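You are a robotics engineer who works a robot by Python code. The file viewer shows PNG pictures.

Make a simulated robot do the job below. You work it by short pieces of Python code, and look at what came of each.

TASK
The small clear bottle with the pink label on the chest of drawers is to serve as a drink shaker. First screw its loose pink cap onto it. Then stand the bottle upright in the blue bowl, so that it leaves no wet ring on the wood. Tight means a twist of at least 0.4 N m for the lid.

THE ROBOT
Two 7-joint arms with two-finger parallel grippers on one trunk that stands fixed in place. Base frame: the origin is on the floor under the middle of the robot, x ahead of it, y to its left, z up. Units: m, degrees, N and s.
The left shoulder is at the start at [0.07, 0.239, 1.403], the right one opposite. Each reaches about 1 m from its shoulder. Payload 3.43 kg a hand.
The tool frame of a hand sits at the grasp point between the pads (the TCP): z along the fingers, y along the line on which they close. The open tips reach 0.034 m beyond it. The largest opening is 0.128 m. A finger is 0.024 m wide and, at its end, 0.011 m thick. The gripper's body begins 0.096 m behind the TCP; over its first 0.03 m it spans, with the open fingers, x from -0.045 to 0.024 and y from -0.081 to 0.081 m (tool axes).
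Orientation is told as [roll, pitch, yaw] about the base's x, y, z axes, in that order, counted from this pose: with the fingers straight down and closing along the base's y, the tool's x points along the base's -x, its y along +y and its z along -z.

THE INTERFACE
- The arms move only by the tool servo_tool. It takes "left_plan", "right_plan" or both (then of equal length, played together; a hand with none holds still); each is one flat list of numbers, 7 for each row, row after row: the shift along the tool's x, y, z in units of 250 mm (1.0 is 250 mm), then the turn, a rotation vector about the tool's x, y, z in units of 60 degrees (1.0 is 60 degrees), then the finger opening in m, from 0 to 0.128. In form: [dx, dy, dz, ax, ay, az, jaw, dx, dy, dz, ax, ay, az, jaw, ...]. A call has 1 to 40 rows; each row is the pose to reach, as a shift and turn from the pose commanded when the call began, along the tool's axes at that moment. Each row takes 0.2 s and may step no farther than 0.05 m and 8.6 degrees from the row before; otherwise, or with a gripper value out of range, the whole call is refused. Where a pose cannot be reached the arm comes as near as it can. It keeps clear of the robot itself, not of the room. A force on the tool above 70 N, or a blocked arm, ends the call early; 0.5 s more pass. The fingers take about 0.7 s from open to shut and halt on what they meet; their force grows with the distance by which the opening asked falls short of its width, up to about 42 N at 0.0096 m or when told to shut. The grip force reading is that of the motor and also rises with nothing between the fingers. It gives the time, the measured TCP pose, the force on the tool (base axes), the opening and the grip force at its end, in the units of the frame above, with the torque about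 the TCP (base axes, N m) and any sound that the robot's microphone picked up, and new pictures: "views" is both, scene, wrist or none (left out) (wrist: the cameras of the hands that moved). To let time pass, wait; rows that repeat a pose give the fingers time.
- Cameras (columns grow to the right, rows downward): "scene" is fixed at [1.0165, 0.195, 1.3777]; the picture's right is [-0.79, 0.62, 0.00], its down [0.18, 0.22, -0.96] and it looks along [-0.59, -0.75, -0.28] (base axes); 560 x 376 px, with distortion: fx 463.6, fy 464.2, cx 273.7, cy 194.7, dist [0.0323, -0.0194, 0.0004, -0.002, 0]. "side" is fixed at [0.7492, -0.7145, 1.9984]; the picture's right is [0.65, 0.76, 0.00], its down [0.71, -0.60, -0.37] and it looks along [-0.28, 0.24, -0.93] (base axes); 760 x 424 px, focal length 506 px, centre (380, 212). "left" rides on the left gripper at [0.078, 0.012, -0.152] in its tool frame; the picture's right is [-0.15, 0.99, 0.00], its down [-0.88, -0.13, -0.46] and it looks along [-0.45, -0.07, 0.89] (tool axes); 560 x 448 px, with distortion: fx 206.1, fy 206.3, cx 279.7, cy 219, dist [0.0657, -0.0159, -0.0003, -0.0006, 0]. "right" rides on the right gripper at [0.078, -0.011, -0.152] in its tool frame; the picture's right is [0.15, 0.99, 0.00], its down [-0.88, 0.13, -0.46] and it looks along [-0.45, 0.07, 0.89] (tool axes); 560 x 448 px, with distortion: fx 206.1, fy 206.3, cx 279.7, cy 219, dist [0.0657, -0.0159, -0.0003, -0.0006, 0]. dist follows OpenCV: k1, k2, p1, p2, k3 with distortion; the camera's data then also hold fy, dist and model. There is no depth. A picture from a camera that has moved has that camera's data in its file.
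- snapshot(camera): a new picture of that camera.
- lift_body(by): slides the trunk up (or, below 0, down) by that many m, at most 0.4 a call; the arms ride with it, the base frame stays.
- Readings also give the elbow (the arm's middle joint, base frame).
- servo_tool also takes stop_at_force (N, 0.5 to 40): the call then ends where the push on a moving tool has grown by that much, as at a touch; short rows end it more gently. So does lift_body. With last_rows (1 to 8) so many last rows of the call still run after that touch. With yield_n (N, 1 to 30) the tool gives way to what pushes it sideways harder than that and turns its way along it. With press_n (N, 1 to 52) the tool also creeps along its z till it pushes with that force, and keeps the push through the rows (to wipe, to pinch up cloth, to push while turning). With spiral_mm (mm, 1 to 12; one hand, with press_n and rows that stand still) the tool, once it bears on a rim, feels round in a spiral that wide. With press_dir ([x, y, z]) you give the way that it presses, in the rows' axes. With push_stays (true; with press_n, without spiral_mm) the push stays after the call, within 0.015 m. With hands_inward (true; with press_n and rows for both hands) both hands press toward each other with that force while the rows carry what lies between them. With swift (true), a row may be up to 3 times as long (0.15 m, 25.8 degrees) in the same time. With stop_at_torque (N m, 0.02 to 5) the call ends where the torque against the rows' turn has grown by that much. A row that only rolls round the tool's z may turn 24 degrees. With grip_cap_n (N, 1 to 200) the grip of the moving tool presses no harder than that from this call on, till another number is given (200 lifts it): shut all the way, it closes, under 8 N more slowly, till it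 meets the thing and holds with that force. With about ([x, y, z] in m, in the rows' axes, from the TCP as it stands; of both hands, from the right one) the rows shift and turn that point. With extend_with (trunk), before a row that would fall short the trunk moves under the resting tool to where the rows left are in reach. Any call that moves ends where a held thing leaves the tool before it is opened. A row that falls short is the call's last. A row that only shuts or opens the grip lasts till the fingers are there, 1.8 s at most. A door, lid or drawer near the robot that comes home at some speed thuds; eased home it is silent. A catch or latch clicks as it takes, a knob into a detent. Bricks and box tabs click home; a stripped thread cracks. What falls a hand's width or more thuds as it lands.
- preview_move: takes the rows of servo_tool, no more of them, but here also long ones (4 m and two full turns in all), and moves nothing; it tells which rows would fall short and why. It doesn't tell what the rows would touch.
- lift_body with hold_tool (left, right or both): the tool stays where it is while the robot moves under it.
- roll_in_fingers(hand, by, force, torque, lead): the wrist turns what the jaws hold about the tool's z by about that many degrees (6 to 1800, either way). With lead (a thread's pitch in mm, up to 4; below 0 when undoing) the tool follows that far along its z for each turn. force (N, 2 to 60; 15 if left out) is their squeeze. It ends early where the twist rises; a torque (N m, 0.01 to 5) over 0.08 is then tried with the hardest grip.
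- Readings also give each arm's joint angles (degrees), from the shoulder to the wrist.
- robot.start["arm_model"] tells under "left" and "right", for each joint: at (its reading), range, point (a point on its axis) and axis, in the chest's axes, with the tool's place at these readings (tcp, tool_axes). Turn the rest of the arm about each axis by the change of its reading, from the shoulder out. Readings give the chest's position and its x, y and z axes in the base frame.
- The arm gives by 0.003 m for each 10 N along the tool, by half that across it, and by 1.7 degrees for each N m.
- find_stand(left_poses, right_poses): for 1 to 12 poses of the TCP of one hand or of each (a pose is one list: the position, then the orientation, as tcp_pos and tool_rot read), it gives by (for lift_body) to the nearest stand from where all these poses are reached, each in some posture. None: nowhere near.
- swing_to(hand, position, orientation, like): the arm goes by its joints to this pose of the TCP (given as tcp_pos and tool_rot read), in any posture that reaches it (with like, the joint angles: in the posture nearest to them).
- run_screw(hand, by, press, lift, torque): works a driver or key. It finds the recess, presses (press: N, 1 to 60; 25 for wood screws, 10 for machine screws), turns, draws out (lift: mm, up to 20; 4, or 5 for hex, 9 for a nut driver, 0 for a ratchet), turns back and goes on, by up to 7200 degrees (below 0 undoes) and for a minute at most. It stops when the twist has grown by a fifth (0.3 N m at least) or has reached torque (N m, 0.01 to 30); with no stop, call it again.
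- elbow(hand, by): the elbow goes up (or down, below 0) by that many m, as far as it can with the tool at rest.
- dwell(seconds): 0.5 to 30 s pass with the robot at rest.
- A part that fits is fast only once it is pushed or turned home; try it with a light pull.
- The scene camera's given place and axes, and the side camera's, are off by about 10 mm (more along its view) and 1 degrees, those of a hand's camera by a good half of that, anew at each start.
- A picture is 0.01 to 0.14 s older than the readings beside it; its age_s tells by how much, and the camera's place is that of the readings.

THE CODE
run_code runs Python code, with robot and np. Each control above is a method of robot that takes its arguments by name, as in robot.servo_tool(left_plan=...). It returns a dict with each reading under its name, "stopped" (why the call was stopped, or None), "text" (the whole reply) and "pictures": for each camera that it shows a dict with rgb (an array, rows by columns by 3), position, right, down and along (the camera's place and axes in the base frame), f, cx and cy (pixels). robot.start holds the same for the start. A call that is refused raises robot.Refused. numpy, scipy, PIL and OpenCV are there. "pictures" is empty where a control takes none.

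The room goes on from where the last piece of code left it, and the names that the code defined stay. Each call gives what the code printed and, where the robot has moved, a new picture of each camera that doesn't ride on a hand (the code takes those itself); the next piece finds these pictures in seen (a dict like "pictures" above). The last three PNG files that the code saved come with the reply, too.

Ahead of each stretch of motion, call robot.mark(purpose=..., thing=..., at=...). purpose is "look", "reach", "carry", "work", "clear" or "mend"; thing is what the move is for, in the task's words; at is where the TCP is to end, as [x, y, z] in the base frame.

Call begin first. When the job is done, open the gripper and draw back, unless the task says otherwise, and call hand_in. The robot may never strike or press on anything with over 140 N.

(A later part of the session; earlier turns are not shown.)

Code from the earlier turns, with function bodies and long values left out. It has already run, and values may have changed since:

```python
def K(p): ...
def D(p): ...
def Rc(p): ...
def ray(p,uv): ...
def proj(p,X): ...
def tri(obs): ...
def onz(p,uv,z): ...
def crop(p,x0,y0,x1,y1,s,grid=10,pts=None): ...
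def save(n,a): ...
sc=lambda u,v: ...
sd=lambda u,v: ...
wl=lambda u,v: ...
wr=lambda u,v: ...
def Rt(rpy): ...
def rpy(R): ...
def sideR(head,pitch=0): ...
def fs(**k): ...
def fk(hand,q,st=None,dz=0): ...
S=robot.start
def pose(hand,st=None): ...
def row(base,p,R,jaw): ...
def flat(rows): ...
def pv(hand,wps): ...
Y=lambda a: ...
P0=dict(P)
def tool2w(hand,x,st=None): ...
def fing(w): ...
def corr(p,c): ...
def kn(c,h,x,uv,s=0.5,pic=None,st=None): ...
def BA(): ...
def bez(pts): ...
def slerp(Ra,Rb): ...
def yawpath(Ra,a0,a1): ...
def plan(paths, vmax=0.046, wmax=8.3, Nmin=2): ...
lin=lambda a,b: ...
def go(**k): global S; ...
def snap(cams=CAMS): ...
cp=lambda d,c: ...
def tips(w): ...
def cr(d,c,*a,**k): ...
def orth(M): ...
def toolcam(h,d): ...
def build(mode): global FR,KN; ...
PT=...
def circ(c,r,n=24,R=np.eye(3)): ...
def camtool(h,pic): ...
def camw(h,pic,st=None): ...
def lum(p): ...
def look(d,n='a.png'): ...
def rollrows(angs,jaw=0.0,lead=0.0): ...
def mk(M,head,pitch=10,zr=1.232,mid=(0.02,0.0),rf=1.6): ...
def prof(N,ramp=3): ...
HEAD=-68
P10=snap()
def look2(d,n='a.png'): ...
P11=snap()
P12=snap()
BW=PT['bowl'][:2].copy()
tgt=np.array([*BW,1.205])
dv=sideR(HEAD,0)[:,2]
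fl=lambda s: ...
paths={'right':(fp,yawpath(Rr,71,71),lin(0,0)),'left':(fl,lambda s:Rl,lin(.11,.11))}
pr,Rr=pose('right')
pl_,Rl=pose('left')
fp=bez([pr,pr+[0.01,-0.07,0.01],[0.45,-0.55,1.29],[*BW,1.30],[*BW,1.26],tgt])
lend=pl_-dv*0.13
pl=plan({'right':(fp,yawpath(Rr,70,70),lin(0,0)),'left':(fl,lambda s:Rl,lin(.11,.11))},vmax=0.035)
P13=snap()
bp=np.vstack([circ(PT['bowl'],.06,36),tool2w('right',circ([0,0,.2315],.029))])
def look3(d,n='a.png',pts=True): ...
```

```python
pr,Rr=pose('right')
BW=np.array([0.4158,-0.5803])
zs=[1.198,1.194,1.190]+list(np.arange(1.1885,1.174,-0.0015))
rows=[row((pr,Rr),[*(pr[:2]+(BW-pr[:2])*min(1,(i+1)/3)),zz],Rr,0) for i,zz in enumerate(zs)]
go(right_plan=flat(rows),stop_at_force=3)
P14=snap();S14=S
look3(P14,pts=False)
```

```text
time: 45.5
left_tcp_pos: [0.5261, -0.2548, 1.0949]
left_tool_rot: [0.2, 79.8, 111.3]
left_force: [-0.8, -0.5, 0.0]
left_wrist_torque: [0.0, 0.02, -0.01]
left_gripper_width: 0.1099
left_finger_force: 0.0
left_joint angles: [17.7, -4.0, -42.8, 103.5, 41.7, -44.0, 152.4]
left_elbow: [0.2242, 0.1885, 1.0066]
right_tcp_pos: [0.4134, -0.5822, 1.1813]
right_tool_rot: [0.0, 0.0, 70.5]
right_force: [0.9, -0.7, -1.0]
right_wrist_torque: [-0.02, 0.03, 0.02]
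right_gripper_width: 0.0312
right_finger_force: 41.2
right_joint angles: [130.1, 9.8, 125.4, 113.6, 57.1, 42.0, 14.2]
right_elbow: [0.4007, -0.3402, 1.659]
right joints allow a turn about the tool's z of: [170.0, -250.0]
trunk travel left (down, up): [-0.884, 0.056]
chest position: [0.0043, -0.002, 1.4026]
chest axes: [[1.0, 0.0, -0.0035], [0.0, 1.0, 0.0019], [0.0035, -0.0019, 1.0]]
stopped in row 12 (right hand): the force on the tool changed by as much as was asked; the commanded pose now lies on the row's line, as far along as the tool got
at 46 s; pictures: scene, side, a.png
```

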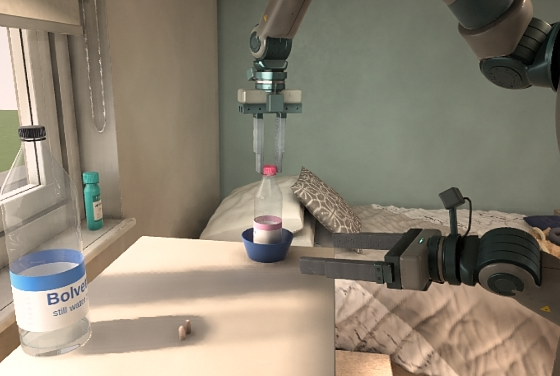

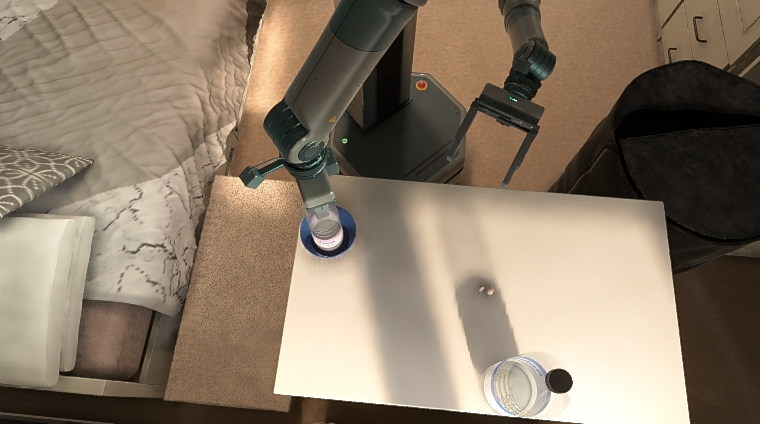

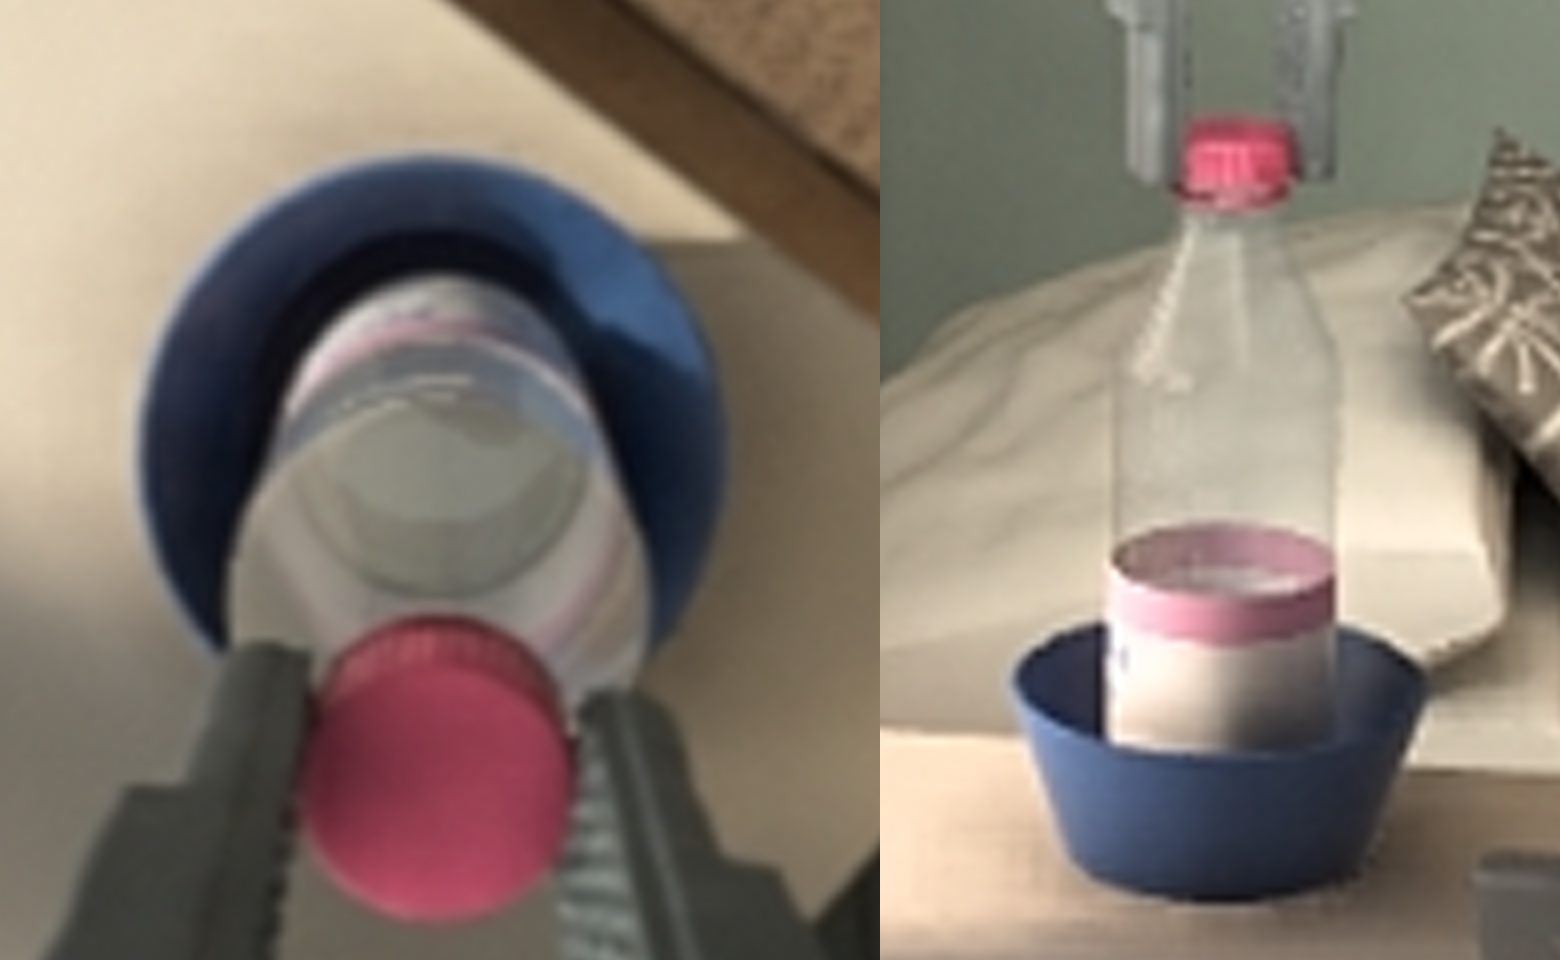

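```python
pr,Rr=pose('right')
robot.mark(purpose='clear',thing='small clear bottle with the pink label',at=[float(pr[0]),float(pr[1]),float(pr[2]+0.11)])
S=robot.servo_tool(right_plan=[0,0,0.0007/.25,0,0,0,0.0, 0,0,0.0007/.25,0,0,0,0.06])
print(S['right_gripper_width'],S['right_force'],S['stopped'])
assert S['right_gripper_width']>0.05
pr,Rr=pose('right')
go(**plan({'right':(bez([pr,pr+[0,0,0.11]]),lambda s:Rr,lin(.06,.11))},vmax=0.03))
P15=snap();S15=S
look3(P15,pts=False)
save('b.png',np.hstack([crop(P0['scene'],0,110,340,376,3,grid=0),crop(P15['scene'],0,110,340,376,3,grid=0)]))
save('c.png',crop(P15['left'],160,0,560,320,3,grid=0))
```

```text
0.0603 [0.6, -0.7, 0.6] None
time: 48.1
left_tcp_pos: [0.5261, -0.2546, 1.095]
left_tool_rot: [0.1, 79.8, 111.4]
left_force: [0.0, 0.1, -0.3]
left_wrist_torque: [0.0, 0.0, 0.02]
left_gripper_width: 0.1099
left_finger_force: 0.1
left_joint angles: [17.7, -4.0, -42.9, 103.4, 41.7, -44.0, 152.4]
left_elbow: [0.2242, 0.1885, 1.0066]
right_tcp_pos: [0.4133, -0.5823, 1.2891]
right_tool_rot: [0.1, 0.0, 70.5]
right_force: [-0.1, -0.3, 0.7]
right_wrist_torque: [-0.03, -0.01, -0.01]
right_gripper_width: 0.1102
right_finger_force: 0.1
right_joint angles: [136.1, 2.9, 116.0, 110.4, 47.6, 55.5, 21.2]
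right_elbow: [0.3786, -0.2903, 1.7007]
right joints allow a turn about the tool's z of: [170.0, -250.0]
trunk travel left (down, up): [-0.884, 0.056]
chest position: [0.0041, -0.0016, 1.4027]
chest axes: [[1.0, 0.0, -0.0034], [0.0, 1.0, 0.0016], [0.0034, -0.0016, 1.0]]
at 48 s; pictures: scene, side, a.png, c.png
```

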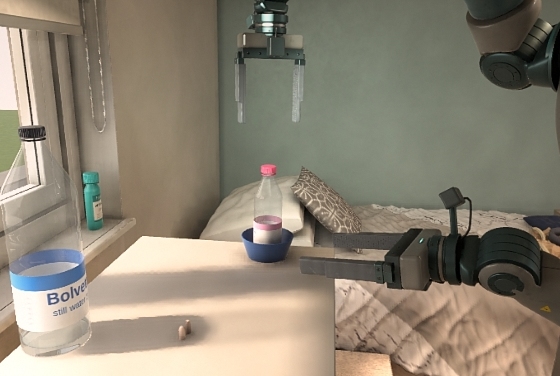

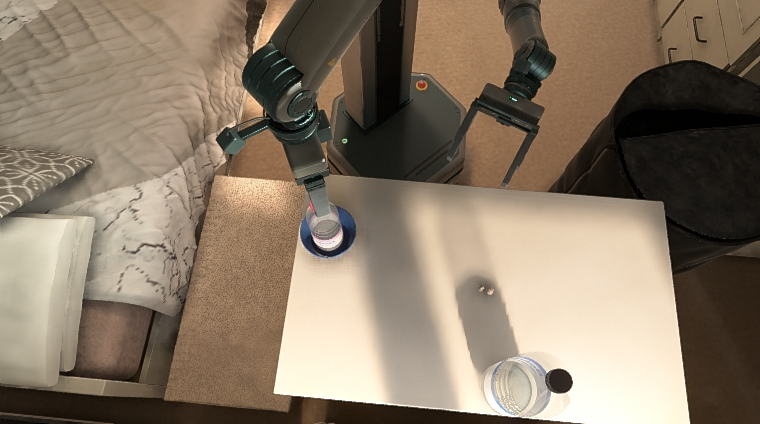

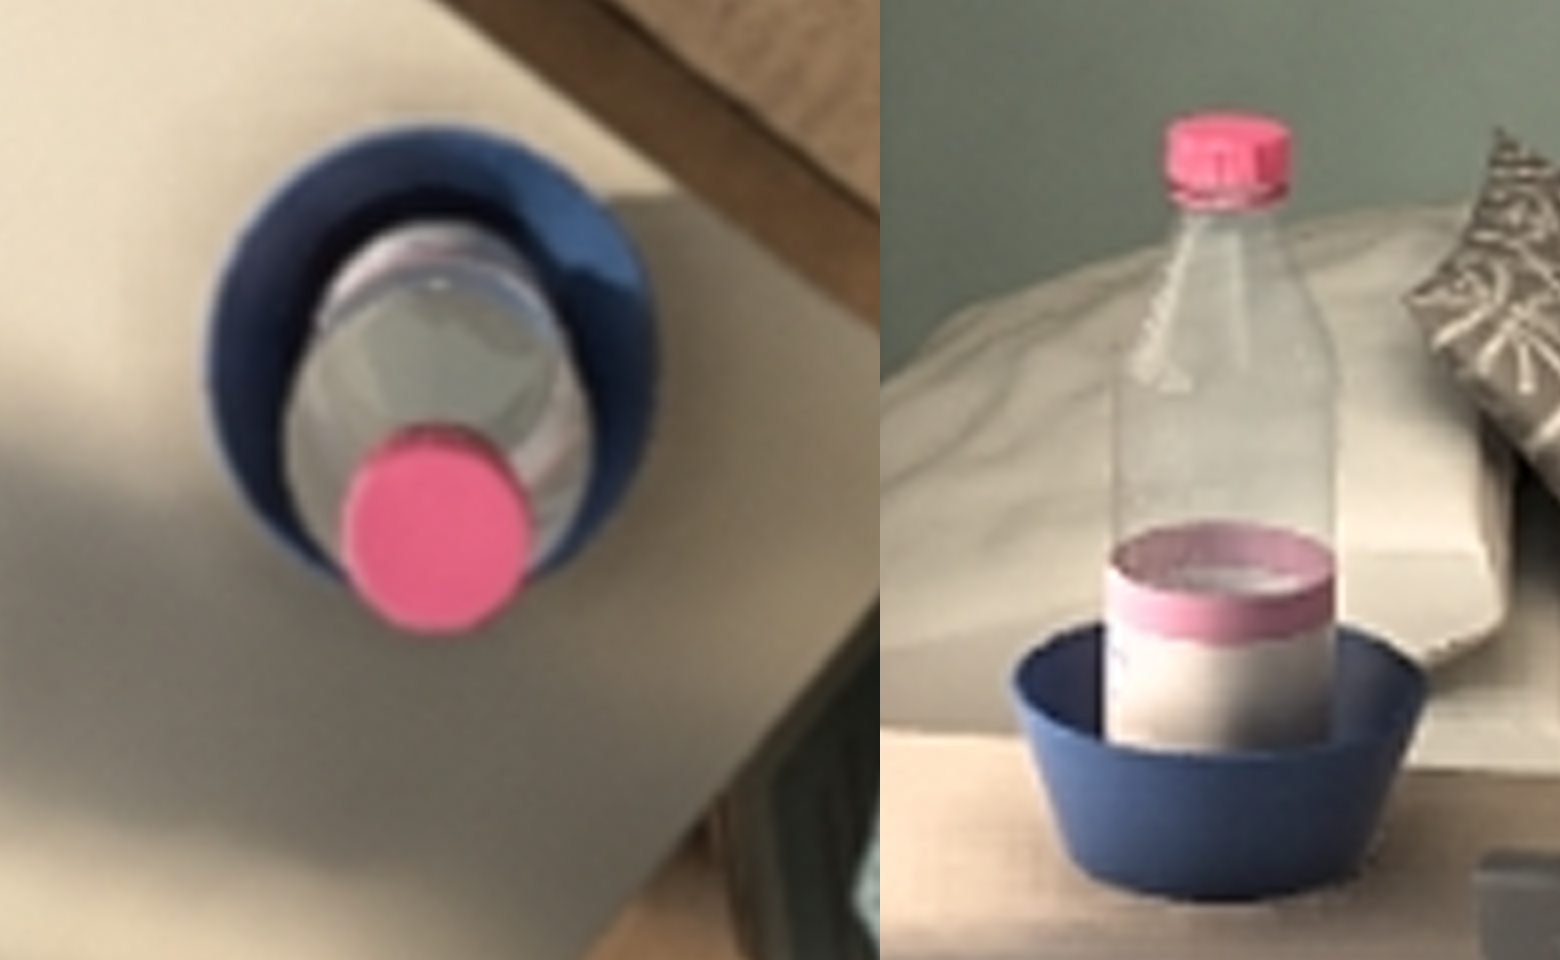

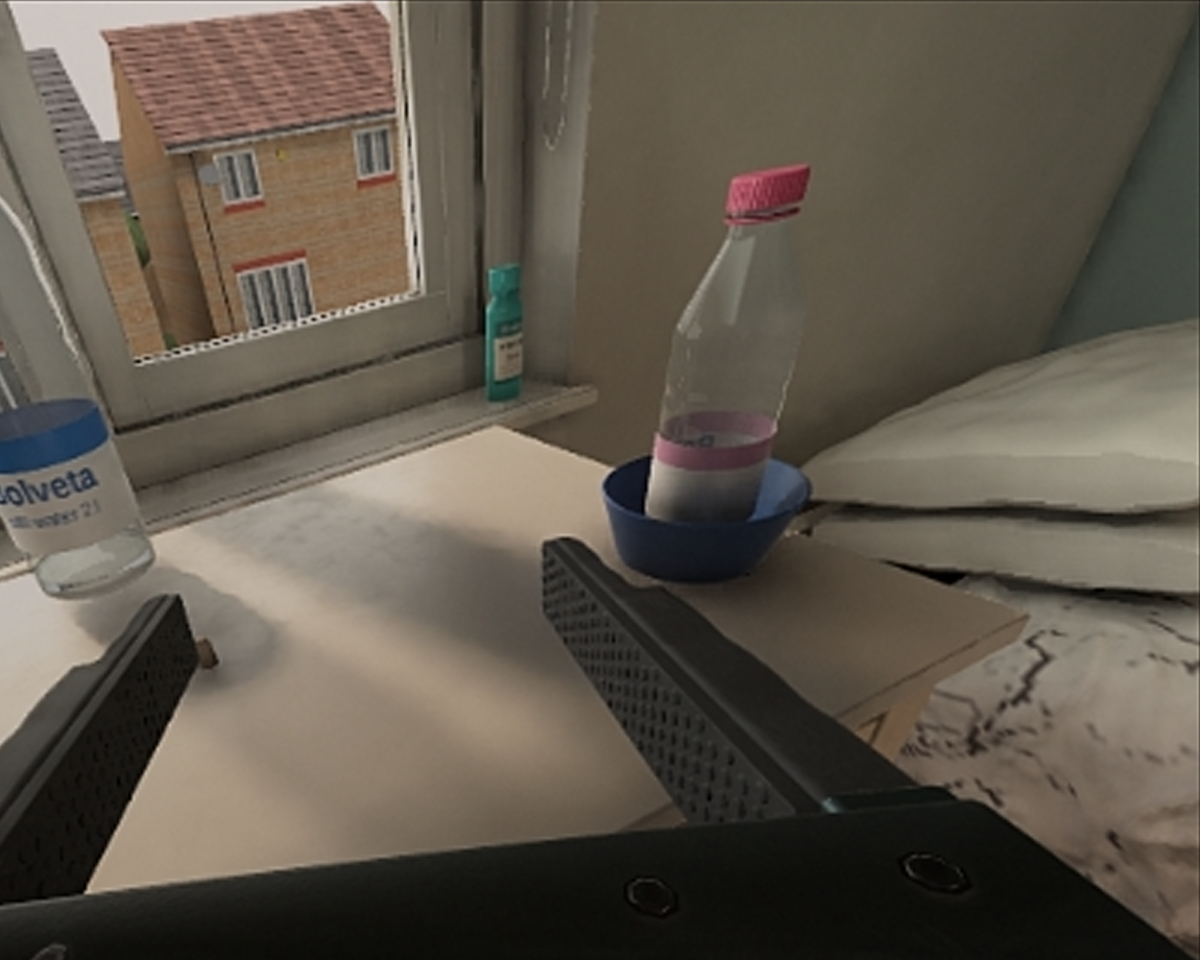

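Request:
hand_in()

```text
Handed in.
```

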